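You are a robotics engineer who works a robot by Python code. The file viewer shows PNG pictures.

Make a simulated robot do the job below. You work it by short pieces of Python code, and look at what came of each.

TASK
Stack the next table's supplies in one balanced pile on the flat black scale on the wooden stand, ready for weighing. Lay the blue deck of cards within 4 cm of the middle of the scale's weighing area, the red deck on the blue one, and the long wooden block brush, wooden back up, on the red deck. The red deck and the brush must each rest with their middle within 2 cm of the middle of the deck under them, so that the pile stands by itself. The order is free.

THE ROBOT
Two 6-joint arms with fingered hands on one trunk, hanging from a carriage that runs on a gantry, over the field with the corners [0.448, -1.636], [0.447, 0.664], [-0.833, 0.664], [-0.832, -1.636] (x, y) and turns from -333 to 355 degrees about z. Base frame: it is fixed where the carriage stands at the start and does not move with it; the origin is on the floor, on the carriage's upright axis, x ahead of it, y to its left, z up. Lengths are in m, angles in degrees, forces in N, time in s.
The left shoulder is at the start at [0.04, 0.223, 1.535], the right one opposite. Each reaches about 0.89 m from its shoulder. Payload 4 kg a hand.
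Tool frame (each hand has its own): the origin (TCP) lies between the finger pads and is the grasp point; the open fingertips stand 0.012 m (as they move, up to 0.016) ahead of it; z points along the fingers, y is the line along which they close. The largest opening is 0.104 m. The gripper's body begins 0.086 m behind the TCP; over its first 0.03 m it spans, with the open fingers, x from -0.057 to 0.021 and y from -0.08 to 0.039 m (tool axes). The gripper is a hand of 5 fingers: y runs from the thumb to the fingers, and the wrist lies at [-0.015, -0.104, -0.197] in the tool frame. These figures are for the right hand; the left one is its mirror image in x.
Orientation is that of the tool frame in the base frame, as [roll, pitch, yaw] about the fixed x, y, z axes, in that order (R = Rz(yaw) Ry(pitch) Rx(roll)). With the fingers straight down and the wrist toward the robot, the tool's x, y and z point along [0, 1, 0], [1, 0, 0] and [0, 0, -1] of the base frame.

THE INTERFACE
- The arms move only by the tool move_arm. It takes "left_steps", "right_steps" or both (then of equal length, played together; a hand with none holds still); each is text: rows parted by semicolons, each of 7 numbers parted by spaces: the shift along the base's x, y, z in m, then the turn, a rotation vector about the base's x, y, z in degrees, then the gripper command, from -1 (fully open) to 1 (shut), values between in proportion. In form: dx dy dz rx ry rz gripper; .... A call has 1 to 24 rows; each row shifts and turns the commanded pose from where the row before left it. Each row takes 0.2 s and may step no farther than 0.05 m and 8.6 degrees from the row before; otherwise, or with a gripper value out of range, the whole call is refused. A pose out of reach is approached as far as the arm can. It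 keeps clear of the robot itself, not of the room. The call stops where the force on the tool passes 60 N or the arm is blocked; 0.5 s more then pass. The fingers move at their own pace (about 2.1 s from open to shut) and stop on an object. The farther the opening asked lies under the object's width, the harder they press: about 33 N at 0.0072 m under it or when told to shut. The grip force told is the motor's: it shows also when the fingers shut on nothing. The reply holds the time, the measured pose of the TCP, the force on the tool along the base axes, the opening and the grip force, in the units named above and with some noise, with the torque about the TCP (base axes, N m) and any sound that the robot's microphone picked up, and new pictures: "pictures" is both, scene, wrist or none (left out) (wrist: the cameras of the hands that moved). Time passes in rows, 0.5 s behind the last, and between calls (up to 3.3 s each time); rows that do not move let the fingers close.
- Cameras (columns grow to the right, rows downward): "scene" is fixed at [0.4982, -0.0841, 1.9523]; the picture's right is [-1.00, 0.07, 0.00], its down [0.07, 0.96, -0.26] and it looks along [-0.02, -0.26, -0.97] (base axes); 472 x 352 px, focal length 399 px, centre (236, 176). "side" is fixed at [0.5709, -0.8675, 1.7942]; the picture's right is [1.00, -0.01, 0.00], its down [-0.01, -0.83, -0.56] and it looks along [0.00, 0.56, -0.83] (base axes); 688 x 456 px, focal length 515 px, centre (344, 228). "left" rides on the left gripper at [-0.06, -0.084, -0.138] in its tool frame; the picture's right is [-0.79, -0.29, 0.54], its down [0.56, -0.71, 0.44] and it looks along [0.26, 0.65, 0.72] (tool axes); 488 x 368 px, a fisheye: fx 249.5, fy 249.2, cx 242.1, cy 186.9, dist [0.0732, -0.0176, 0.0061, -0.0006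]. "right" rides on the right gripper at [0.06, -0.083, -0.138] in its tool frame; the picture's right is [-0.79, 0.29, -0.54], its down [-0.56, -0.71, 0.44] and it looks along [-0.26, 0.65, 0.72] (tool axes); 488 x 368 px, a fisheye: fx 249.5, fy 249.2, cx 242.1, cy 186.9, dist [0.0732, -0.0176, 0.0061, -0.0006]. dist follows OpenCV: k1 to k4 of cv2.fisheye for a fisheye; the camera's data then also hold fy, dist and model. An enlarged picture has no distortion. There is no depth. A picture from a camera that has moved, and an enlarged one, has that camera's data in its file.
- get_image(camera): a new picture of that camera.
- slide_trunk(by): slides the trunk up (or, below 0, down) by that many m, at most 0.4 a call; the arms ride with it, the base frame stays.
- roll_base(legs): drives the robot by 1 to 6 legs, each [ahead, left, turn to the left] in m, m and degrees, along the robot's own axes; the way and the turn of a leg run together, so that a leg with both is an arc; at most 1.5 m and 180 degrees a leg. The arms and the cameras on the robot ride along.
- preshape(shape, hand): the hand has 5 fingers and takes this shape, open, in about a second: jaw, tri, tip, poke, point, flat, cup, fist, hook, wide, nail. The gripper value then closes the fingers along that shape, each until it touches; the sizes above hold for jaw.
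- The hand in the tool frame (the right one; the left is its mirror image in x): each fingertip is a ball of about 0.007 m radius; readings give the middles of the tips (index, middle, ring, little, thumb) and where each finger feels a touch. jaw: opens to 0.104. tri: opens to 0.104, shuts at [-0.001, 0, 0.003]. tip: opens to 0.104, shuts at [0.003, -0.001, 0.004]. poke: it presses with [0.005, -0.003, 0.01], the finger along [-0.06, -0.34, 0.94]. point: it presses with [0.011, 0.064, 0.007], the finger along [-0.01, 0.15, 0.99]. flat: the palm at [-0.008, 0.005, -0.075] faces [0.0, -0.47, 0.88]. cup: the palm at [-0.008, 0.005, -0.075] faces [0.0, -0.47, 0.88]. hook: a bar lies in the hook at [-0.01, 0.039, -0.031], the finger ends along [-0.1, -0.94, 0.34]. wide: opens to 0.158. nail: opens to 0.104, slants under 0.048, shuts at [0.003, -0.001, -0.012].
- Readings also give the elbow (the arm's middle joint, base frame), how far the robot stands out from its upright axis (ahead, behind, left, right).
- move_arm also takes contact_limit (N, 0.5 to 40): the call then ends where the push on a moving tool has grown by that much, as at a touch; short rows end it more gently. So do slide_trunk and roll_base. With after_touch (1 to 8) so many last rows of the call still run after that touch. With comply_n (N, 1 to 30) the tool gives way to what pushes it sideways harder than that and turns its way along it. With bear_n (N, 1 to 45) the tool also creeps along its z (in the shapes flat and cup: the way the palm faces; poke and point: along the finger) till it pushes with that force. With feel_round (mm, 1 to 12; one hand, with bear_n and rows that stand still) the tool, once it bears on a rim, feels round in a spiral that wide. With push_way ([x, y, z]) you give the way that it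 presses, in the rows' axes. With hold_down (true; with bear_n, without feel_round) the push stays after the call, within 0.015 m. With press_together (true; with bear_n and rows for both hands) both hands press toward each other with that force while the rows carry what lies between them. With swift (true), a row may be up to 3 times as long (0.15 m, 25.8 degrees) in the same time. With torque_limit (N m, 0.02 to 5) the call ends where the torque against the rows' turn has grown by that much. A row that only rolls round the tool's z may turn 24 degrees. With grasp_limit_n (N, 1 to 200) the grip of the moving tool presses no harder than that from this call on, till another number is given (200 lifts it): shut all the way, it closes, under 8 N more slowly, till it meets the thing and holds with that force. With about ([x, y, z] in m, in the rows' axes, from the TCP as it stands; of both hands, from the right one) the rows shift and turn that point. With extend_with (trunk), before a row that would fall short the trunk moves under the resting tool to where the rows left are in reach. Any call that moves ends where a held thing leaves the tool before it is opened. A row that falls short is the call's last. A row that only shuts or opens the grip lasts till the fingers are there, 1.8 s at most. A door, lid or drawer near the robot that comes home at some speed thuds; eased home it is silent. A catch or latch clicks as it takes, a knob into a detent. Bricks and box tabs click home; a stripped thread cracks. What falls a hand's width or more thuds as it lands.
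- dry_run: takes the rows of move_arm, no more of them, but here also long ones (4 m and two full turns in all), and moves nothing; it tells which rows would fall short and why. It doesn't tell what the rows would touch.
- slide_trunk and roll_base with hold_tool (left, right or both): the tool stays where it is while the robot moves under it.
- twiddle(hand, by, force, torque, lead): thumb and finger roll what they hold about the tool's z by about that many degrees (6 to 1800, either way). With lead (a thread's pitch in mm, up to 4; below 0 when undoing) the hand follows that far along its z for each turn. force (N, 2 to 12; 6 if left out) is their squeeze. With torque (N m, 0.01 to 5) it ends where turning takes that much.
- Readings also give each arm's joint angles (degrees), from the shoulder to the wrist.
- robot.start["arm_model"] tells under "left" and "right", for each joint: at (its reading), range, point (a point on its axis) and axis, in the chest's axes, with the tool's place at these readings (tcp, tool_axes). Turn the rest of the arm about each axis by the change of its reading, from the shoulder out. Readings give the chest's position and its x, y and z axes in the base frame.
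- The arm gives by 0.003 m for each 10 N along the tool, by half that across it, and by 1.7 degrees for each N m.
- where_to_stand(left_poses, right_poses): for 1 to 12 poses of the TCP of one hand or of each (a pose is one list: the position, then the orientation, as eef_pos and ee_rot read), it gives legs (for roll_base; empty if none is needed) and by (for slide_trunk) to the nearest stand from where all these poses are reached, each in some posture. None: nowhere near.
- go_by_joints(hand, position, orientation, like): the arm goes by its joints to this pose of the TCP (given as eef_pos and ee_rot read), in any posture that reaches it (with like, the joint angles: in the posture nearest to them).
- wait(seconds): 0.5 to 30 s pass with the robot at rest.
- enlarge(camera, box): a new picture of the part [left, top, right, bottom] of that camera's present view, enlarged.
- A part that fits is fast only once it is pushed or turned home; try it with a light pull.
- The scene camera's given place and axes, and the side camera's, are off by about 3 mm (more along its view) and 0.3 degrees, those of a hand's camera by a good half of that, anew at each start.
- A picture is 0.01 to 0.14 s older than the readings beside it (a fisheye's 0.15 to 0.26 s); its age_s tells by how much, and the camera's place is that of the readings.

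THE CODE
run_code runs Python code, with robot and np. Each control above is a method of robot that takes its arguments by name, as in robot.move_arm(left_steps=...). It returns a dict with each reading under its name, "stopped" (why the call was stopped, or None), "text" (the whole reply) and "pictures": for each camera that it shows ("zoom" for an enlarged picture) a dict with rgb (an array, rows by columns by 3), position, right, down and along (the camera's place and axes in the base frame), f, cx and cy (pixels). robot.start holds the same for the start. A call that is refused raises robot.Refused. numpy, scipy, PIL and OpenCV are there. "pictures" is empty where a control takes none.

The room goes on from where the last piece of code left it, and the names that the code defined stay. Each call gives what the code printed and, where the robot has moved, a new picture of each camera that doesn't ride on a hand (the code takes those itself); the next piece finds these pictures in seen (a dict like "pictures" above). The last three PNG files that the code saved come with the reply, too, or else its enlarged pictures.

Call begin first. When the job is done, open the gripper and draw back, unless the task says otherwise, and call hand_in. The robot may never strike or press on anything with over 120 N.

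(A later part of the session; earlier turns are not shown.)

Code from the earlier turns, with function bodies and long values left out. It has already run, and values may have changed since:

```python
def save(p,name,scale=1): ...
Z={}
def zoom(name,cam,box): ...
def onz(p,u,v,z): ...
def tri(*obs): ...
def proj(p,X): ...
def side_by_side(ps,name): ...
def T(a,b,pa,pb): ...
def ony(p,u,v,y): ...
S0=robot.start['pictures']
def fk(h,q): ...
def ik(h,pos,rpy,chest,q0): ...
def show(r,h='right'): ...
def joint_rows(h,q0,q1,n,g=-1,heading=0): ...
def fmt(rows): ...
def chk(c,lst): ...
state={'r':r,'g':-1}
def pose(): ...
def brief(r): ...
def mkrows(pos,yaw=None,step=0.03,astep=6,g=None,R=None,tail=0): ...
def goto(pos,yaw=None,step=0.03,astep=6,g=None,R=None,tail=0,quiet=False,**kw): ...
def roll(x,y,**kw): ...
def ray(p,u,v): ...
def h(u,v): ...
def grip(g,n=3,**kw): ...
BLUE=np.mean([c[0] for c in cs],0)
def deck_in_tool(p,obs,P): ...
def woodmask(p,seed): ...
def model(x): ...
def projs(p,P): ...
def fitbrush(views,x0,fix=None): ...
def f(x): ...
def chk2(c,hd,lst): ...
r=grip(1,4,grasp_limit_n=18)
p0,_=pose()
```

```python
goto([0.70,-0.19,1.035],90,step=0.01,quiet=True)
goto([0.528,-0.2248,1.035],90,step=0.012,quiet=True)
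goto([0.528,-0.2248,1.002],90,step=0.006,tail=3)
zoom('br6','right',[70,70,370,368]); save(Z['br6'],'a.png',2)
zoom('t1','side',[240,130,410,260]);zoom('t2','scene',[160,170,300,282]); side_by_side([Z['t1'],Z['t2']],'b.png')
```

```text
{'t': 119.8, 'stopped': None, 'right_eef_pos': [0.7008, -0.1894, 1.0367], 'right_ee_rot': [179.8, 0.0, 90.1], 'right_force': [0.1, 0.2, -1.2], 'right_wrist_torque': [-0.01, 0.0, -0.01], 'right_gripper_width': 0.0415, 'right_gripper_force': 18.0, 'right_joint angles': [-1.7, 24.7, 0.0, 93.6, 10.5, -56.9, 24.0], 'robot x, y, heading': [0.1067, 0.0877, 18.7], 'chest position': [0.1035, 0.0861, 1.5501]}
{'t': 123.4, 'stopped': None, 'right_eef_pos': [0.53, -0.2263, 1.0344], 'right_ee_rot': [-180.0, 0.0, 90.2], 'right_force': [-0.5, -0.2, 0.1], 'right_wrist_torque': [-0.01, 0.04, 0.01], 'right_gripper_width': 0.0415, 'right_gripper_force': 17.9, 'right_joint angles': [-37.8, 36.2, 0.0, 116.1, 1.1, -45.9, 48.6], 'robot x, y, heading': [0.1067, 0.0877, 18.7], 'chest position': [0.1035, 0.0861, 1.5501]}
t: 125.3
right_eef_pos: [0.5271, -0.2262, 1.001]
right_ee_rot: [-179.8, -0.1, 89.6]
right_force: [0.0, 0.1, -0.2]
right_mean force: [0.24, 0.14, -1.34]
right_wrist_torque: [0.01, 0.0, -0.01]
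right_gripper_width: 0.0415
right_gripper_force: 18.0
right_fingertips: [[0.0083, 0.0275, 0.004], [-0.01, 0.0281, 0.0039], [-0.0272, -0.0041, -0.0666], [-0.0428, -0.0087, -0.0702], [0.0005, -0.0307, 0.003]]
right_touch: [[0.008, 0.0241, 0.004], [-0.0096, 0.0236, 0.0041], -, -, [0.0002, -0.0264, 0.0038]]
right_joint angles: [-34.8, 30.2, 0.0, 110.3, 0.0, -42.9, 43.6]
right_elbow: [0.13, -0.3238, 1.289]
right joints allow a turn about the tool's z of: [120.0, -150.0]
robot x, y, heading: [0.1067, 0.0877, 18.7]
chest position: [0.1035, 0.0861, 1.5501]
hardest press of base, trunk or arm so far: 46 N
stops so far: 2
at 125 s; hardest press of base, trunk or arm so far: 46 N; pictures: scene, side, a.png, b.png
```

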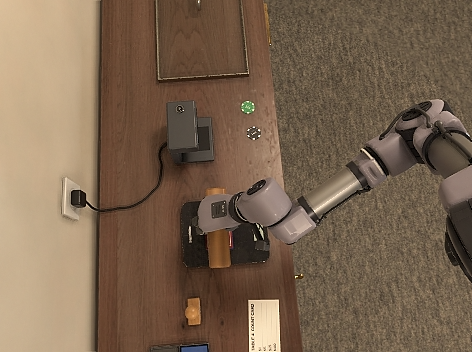

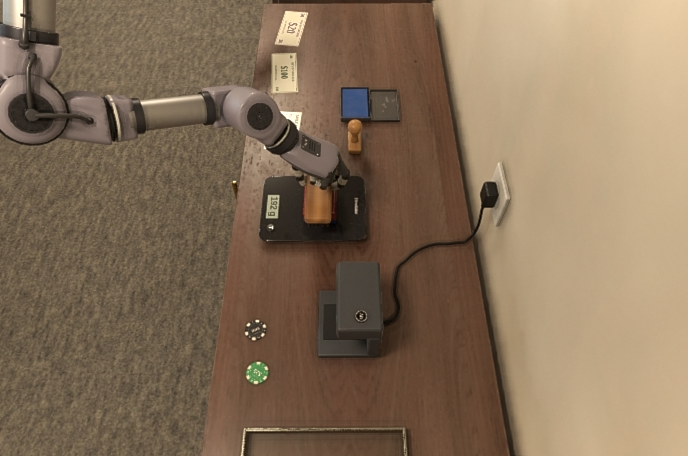

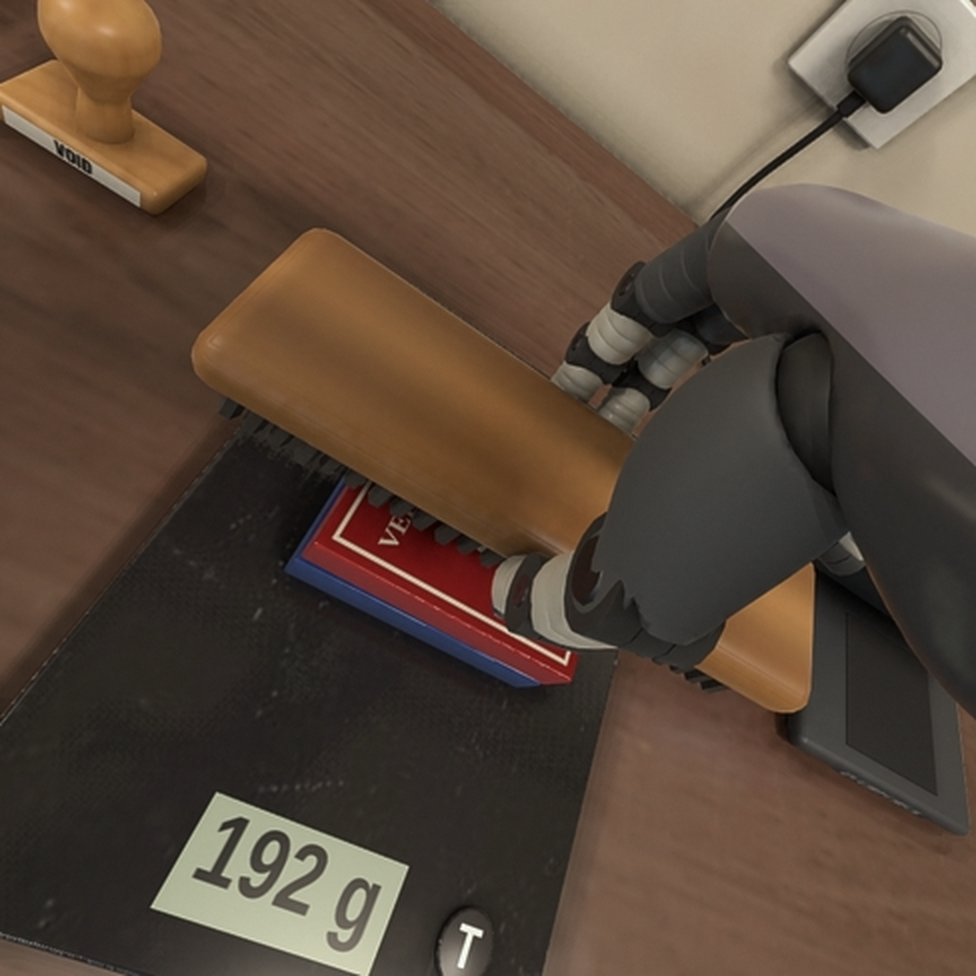

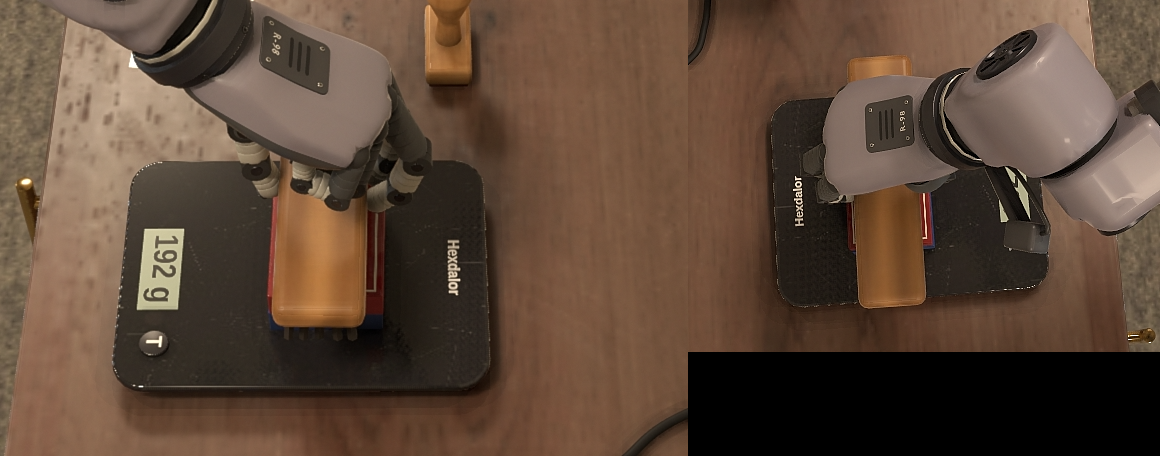

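```python
goto([0.5285,-0.2245,0.992],90,step=0.004,tail=1,quiet=True)
r=goto([0.5285,-0.2245,0.977],90,step=0.0015,contact_limit=2.2)
r=robot.wait(seconds=0.5); brief(r)
zoom('br7','right',[70,70,370,368]); save(Z['br7'],'a.png',2)
```

```text
{'t': 126.2, 'stopped': None, 'right_eef_pos': [0.5291, -0.223, 0.9931], 'right_ee_rot': [179.7, -0.1, 90.2], 'right_force': [0.5, -1.4, -0.2], 'right_wrist_torque': [-0.01, 0.03, -0.02], 'right_gripper_width': 0.0415, 'right_gripper_force': 18.1, 'right_joint angles': [-34.0, 28.5, 0.0, 108.7, -0.5, -41.5, 41.9], 'robot x, y, heading': [0.1067, 0.0877, 18.7], 'chest position': [0.1035, 0.0862, 1.5501]}
t: 128.1
right_eef_pos: [0.5283, -0.2246, 0.9853]
right_ee_rot: [179.6, 0.4, 90.1]
right_force: [0.4, -0.8, -0.2]
right_wrist_torque: [0.0, 0.02, -0.01]
right_gripper_width: 0.0415
right_gripper_force: 18.2
right_fingertips: [[0.0083, 0.0275, 0.004], [-0.01, 0.0281, 0.0039], [-0.0272, -0.0041, -0.0666], [-0.0428, -0.0087, -0.0702], [0.0005, -0.0307, 0.003]]
right_touch: [[0.0072, 0.0237, 0.004], [-0.0104, 0.0237, 0.0048], -, -, [-0.0004, -0.0265, 0.0031]]
right_joint angles: [-33.2, 27.3, 0.0, 106.9, -1.2, -40.7, 40.8]
right_elbow: [0.1287, -0.3074, 1.2787]
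right joints allow a turn about the tool's z of: [120.0, -150.0]
robot x, y, heading: [0.1067, 0.0877, 18.7]
chest position: [0.1035, 0.0861, 1.5501]
hardest press of base, trunk or arm so far: 46 N
stops so far: 2
stopped in row 7 (right hand): the force on the tool changed by as much as was asked; the commanded pose now lies on the row's line, as far along as the tool got
t: 128.6
right_eef_pos: [0.5283, -0.2246, 0.9853]
right_ee_rot: [179.6, 0.4, 90.1]
right_force: [-0.2, -0.3, -1.2]
right_mean force: [-0.27, -0.01, -0.37]
right_wrist_torque: [0.0, -0.02, -0.02]
right_gripper_width: 0.0415
right_gripper_force: 17.8
right_fingertips: [[0.0083, 0.0275, 0.004], [-0.01, 0.0281, 0.0039], [-0.0272, -0.0041, -0.0666], [-0.0428, -0.0087, -0.0702], [0.0005, -0.0307, 0.003]]
right_touch: [[0.0082, 0.0244, 0.0048], [-0.0101, 0.0239, 0.0039], -, -, [0.0004, -0.0261, 0.0028]]
right_joint angles: [-33.2, 27.3, 0.0, 106.9, -1.2, -40.7, 40.8]
right_elbow: [0.1287, -0.3074, 1.2787]
robot x, y, heading: [0.1067, 0.0877, 18.7]
chest position: [0.1035, 0.0861, 1.5501]
hardest press of base, trunk or arm so far: 46 N
stops so far: 2
at 129 s; hardest press of base, trunk or arm so far: 46 N; pictures: scene, side, a.png
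```

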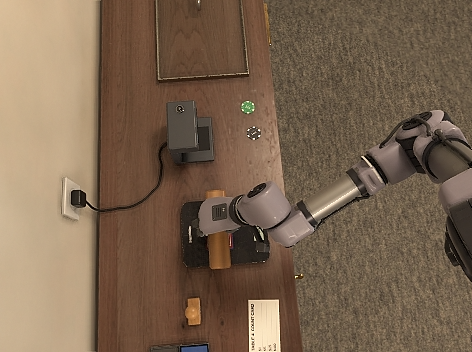

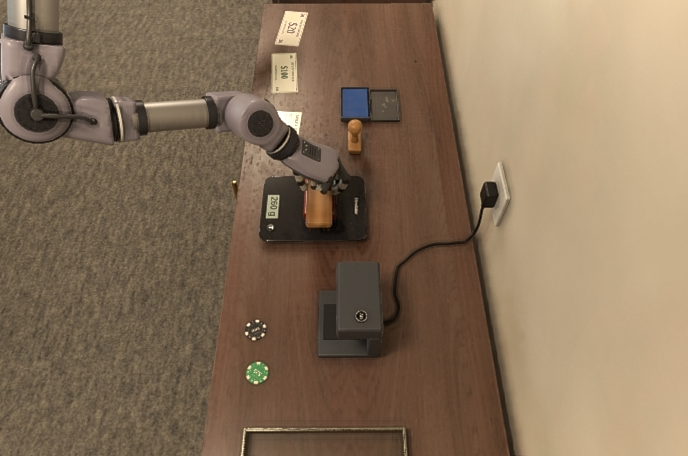

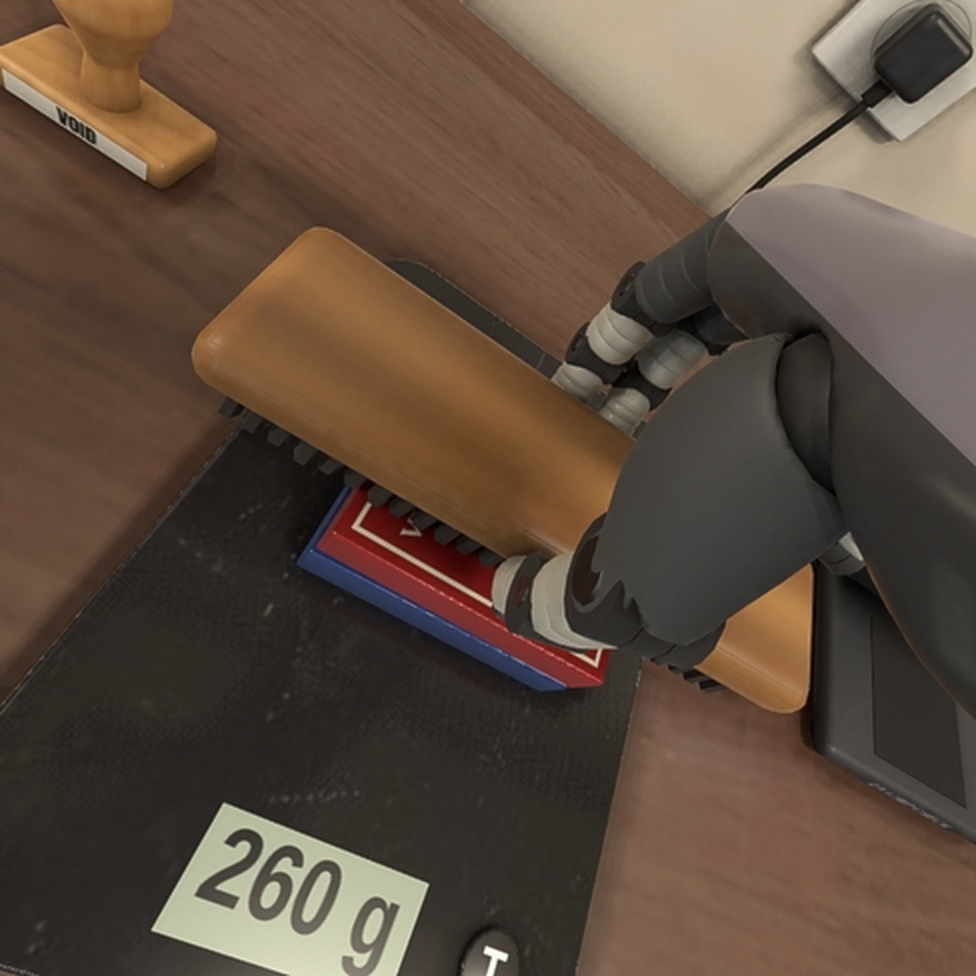

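```python
r=grip(-0.6,3)
assert r['right_gripper_width']>0.07
p0,_=pose()
goto(p0+[0,0,0.04],step=0.008,quiet=True)
goto([0.52,-0.215,1.10],90,step=0.02,g=-1,tail=3,quiet=True)
zoom('fin_w','right',[70,130,330,368]); save(Z['fin_w'],'a.png',2)
r=robot.roll_base(legs=[[-0.25,0.08,0]]); state['r']=r; show(r); print(r['left_eef_pos'])
r=robot.wait(seconds=3); state['r']=r
zoom('t1','side',[240,140,400,255]);zoom('t2','scene',[160,175,295,282]); side_by_side([Z['t1'],Z['t2']],'b.png')
```

```text
t: 130.5
right_eef_pos: [0.5283, -0.2245, 0.9854]
right_ee_rot: [179.6, 0.4, 90.1]
right_force: [0.6, 1.1, 0.2]
right_mean force: [-0.03, -0.17, 0.14]
right_wrist_torque: [-0.04, 0.0, 0.03]
right_gripper_width: 0.0831
right_gripper_force: 0.1
right_fingertips: [[0.0094, 0.0484, 0.0043], [-0.009, 0.0479, 0.0044], [-0.0258, -0.0069, -0.0564], [-0.0418, -0.0094, -0.0614], [-0.0001, -0.0505, 0.0025]]
right_joint angles: [-33.2, 27.3, 0.0, 107.0, -1.2, -40.7, 40.8]
right_elbow: [0.1287, -0.3074, 1.2787]
right joints allow a turn about the tool's z of: [120.0, -150.0]
robot x, y, heading: [0.1067, 0.0877, 18.7]
chest position: [0.1036, 0.0861, 1.5501]
hardest press of base, trunk or arm so far: 46 N
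stops so far: 2
{'t': 132.1, 'stopped': None, 'right_eef_pos': [0.5267, -0.2249, 1.025], 'right_ee_rot': [179.6, 0.4, 90.0], 'right_force': [0.8, 0.2, 0.1], 'right_wrist_torque': [0.02, 0.02, 0.01], 'right_gripper_width': 0.0831, 'right_gripper_force': 0.1, 'right_joint angles': [-37.1, 33.2, 0.0, 115.0, -0.5, -45.5, 46.5], 'robot x, y, heading': [0.1067, 0.0877, 18.7], 'chest position': [0.1036, 0.0861, 1.5501]}
{'t': 133.6, 'stopped': None, 'right_eef_pos': [0.5219, -0.2135, 1.1008], 'right_ee_rot': [-179.5, -0.1, 90.2], 'right_force': [-0.2, -0.7, -0.1], 'right_wrist_torque': [0.02, -0.01, -0.04], 'right_gripper_width': 0.0989, 'right_gripper_force': 0.0, 'right_joint angles': [-46.4, 51.0, 0.0, 128.9, -0.4, -52.6, 65.6], 'robot x, y, heading': [0.1067, 0.0877, 18.7], 'chest position': [0.1036, 0.0861, 1.5501]}
{'t': 135.6, 'stopped': None, 'right_eef_pos': [0.2572, -0.2184, 1.1003], 'right_ee_rot': [-179.5, -0.1, 89.9], 'right_force': [-0.5, -0.7, -0.1], 'right_wrist_torque': [0.01, 0.0, -0.02], 'right_gripper_width': 0.0989, 'right_gripper_force': 0.1, 'right_joint angles': [-46.4, 50.8, 0.0, 128.8, -0.4, -52.5, 65.4], 'robot x, y, heading': [-0.1577, 0.0804, 18.4], 'chest position': [-0.1561, 0.0829, 1.5508]}
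[0.0412, 0.5055, 1.1405]
at 139 s; hardest press of base, trunk or arm so far: 46 N; pictures: scene, side, a.png, b.png
```

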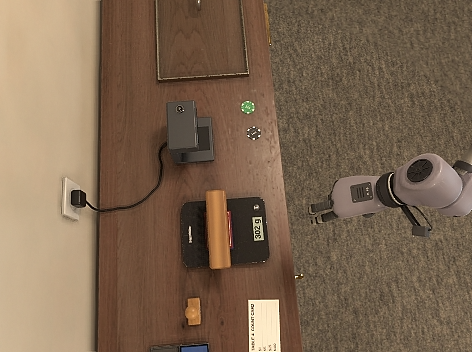

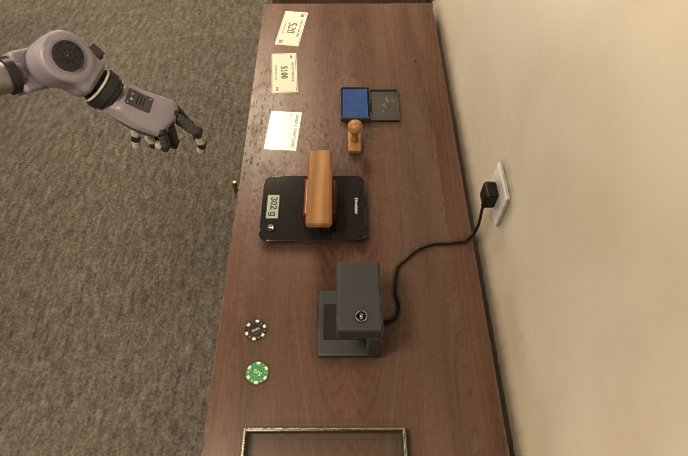

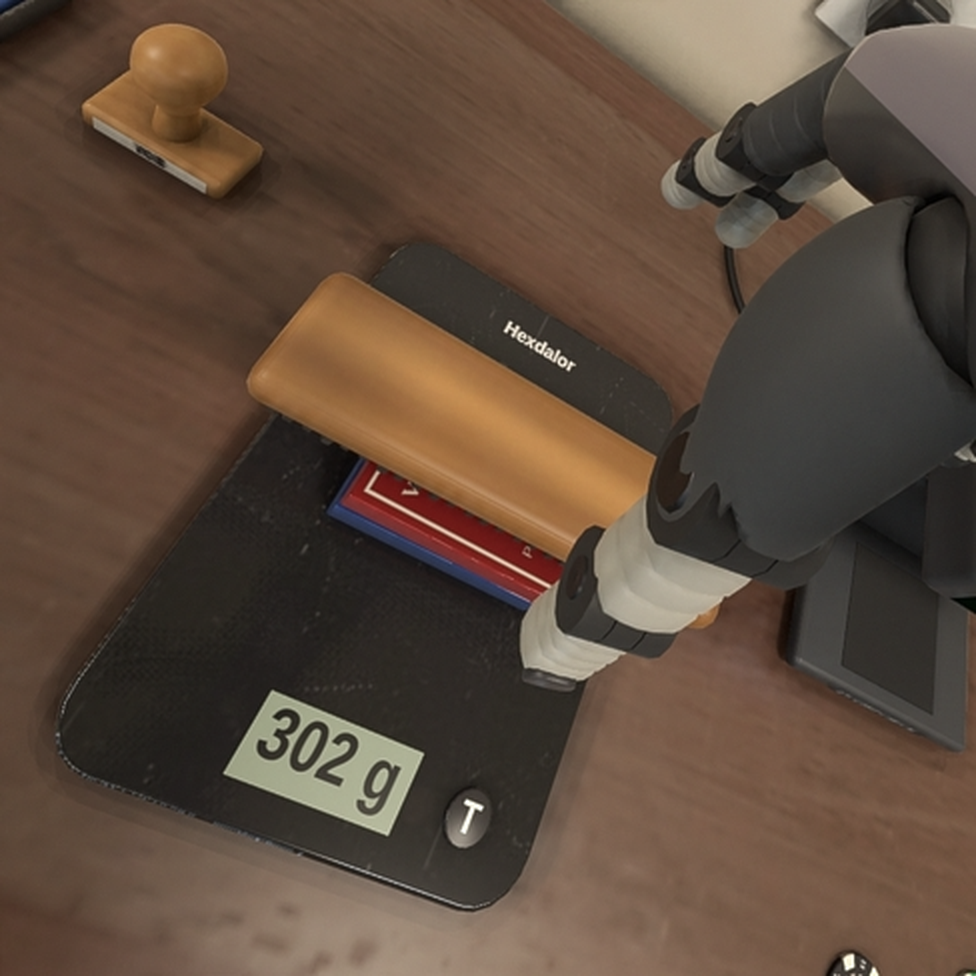

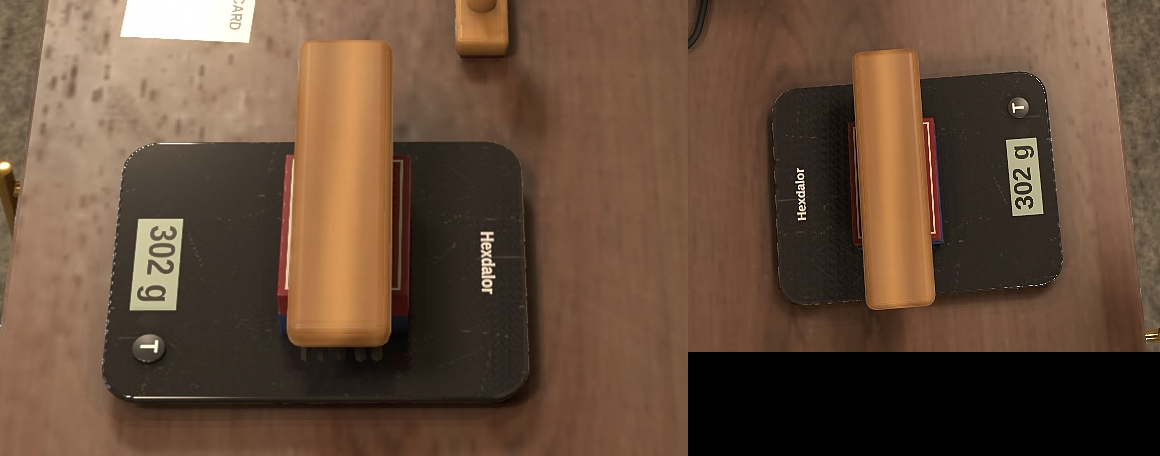

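```python
p=Z['t1']
redc=np.mean([onz(p,*uv,0.953) for uv in [(286,155),(410,155),(409,295),(278,295)]],0)
brc=np.mean([onz(p,*uv,0.9826) for uv in [(301,44),(392,44),(392,342),(286,342)]],0)
q=Z['t2']
redc2=np.mean([onz(q,u-688,v,0.953) for u,v in [(847,123),(934,117),(941,239),(853,246)]],0)
brc2=np.mean([onz(q,u-688,v,0.9826) for u,v in [(851,52),(919,48),(935,306),(867,310)]],0)
print('blue',BLUE,'red',redc,'brush',brc); print('scene: red',redc2,'brush',brc2)
print('blue-scale mid',np.linalg.norm(BLUE[:2]-[0.5118,-0.2256]),'blue-area mid',np.linalg.norm(BLUE[:2]-[0.532,-0.2256]),'red-blue',np.linalg.norm((redc-BLUE)[:2]),'brush-red',np.linalg.norm((brc-redc)[:2]))
now=robot.get_image(camera='side')['pictures']['side']
side_by_side([S0['side'],now],'a.png')
```

```text
blue [ 0.5264 -0.2227  0.9352] red [ 0.5275 -0.2246  0.953 ] brush [ 0.5272 -0.223   0.9826]
scene: red [ 0.5328 -0.2151  0.953 ] brush [ 0.5322 -0.2148  0.9826]
blue-scale mid 0.014854593730190773 blue-area mid 0.006305870870688088 red-blue 0.0021482188321440545 brush-red 0.001573689840495238
at 139 s; hardest press of base, trunk or arm so far: 46 N; pictures: a.png
```

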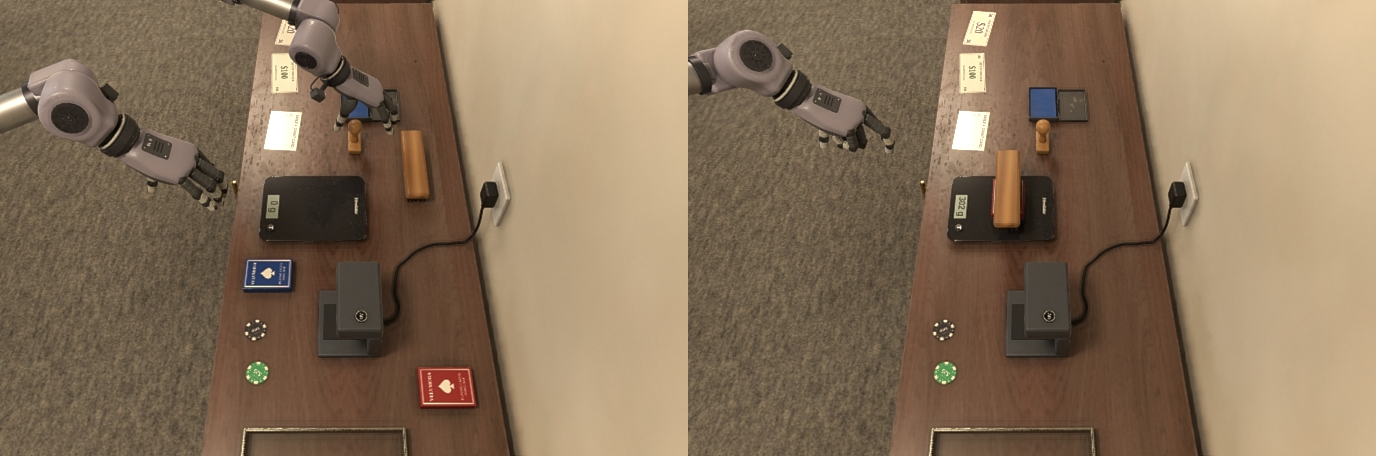

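Request:
hand_in()

```text
Handed in.
```

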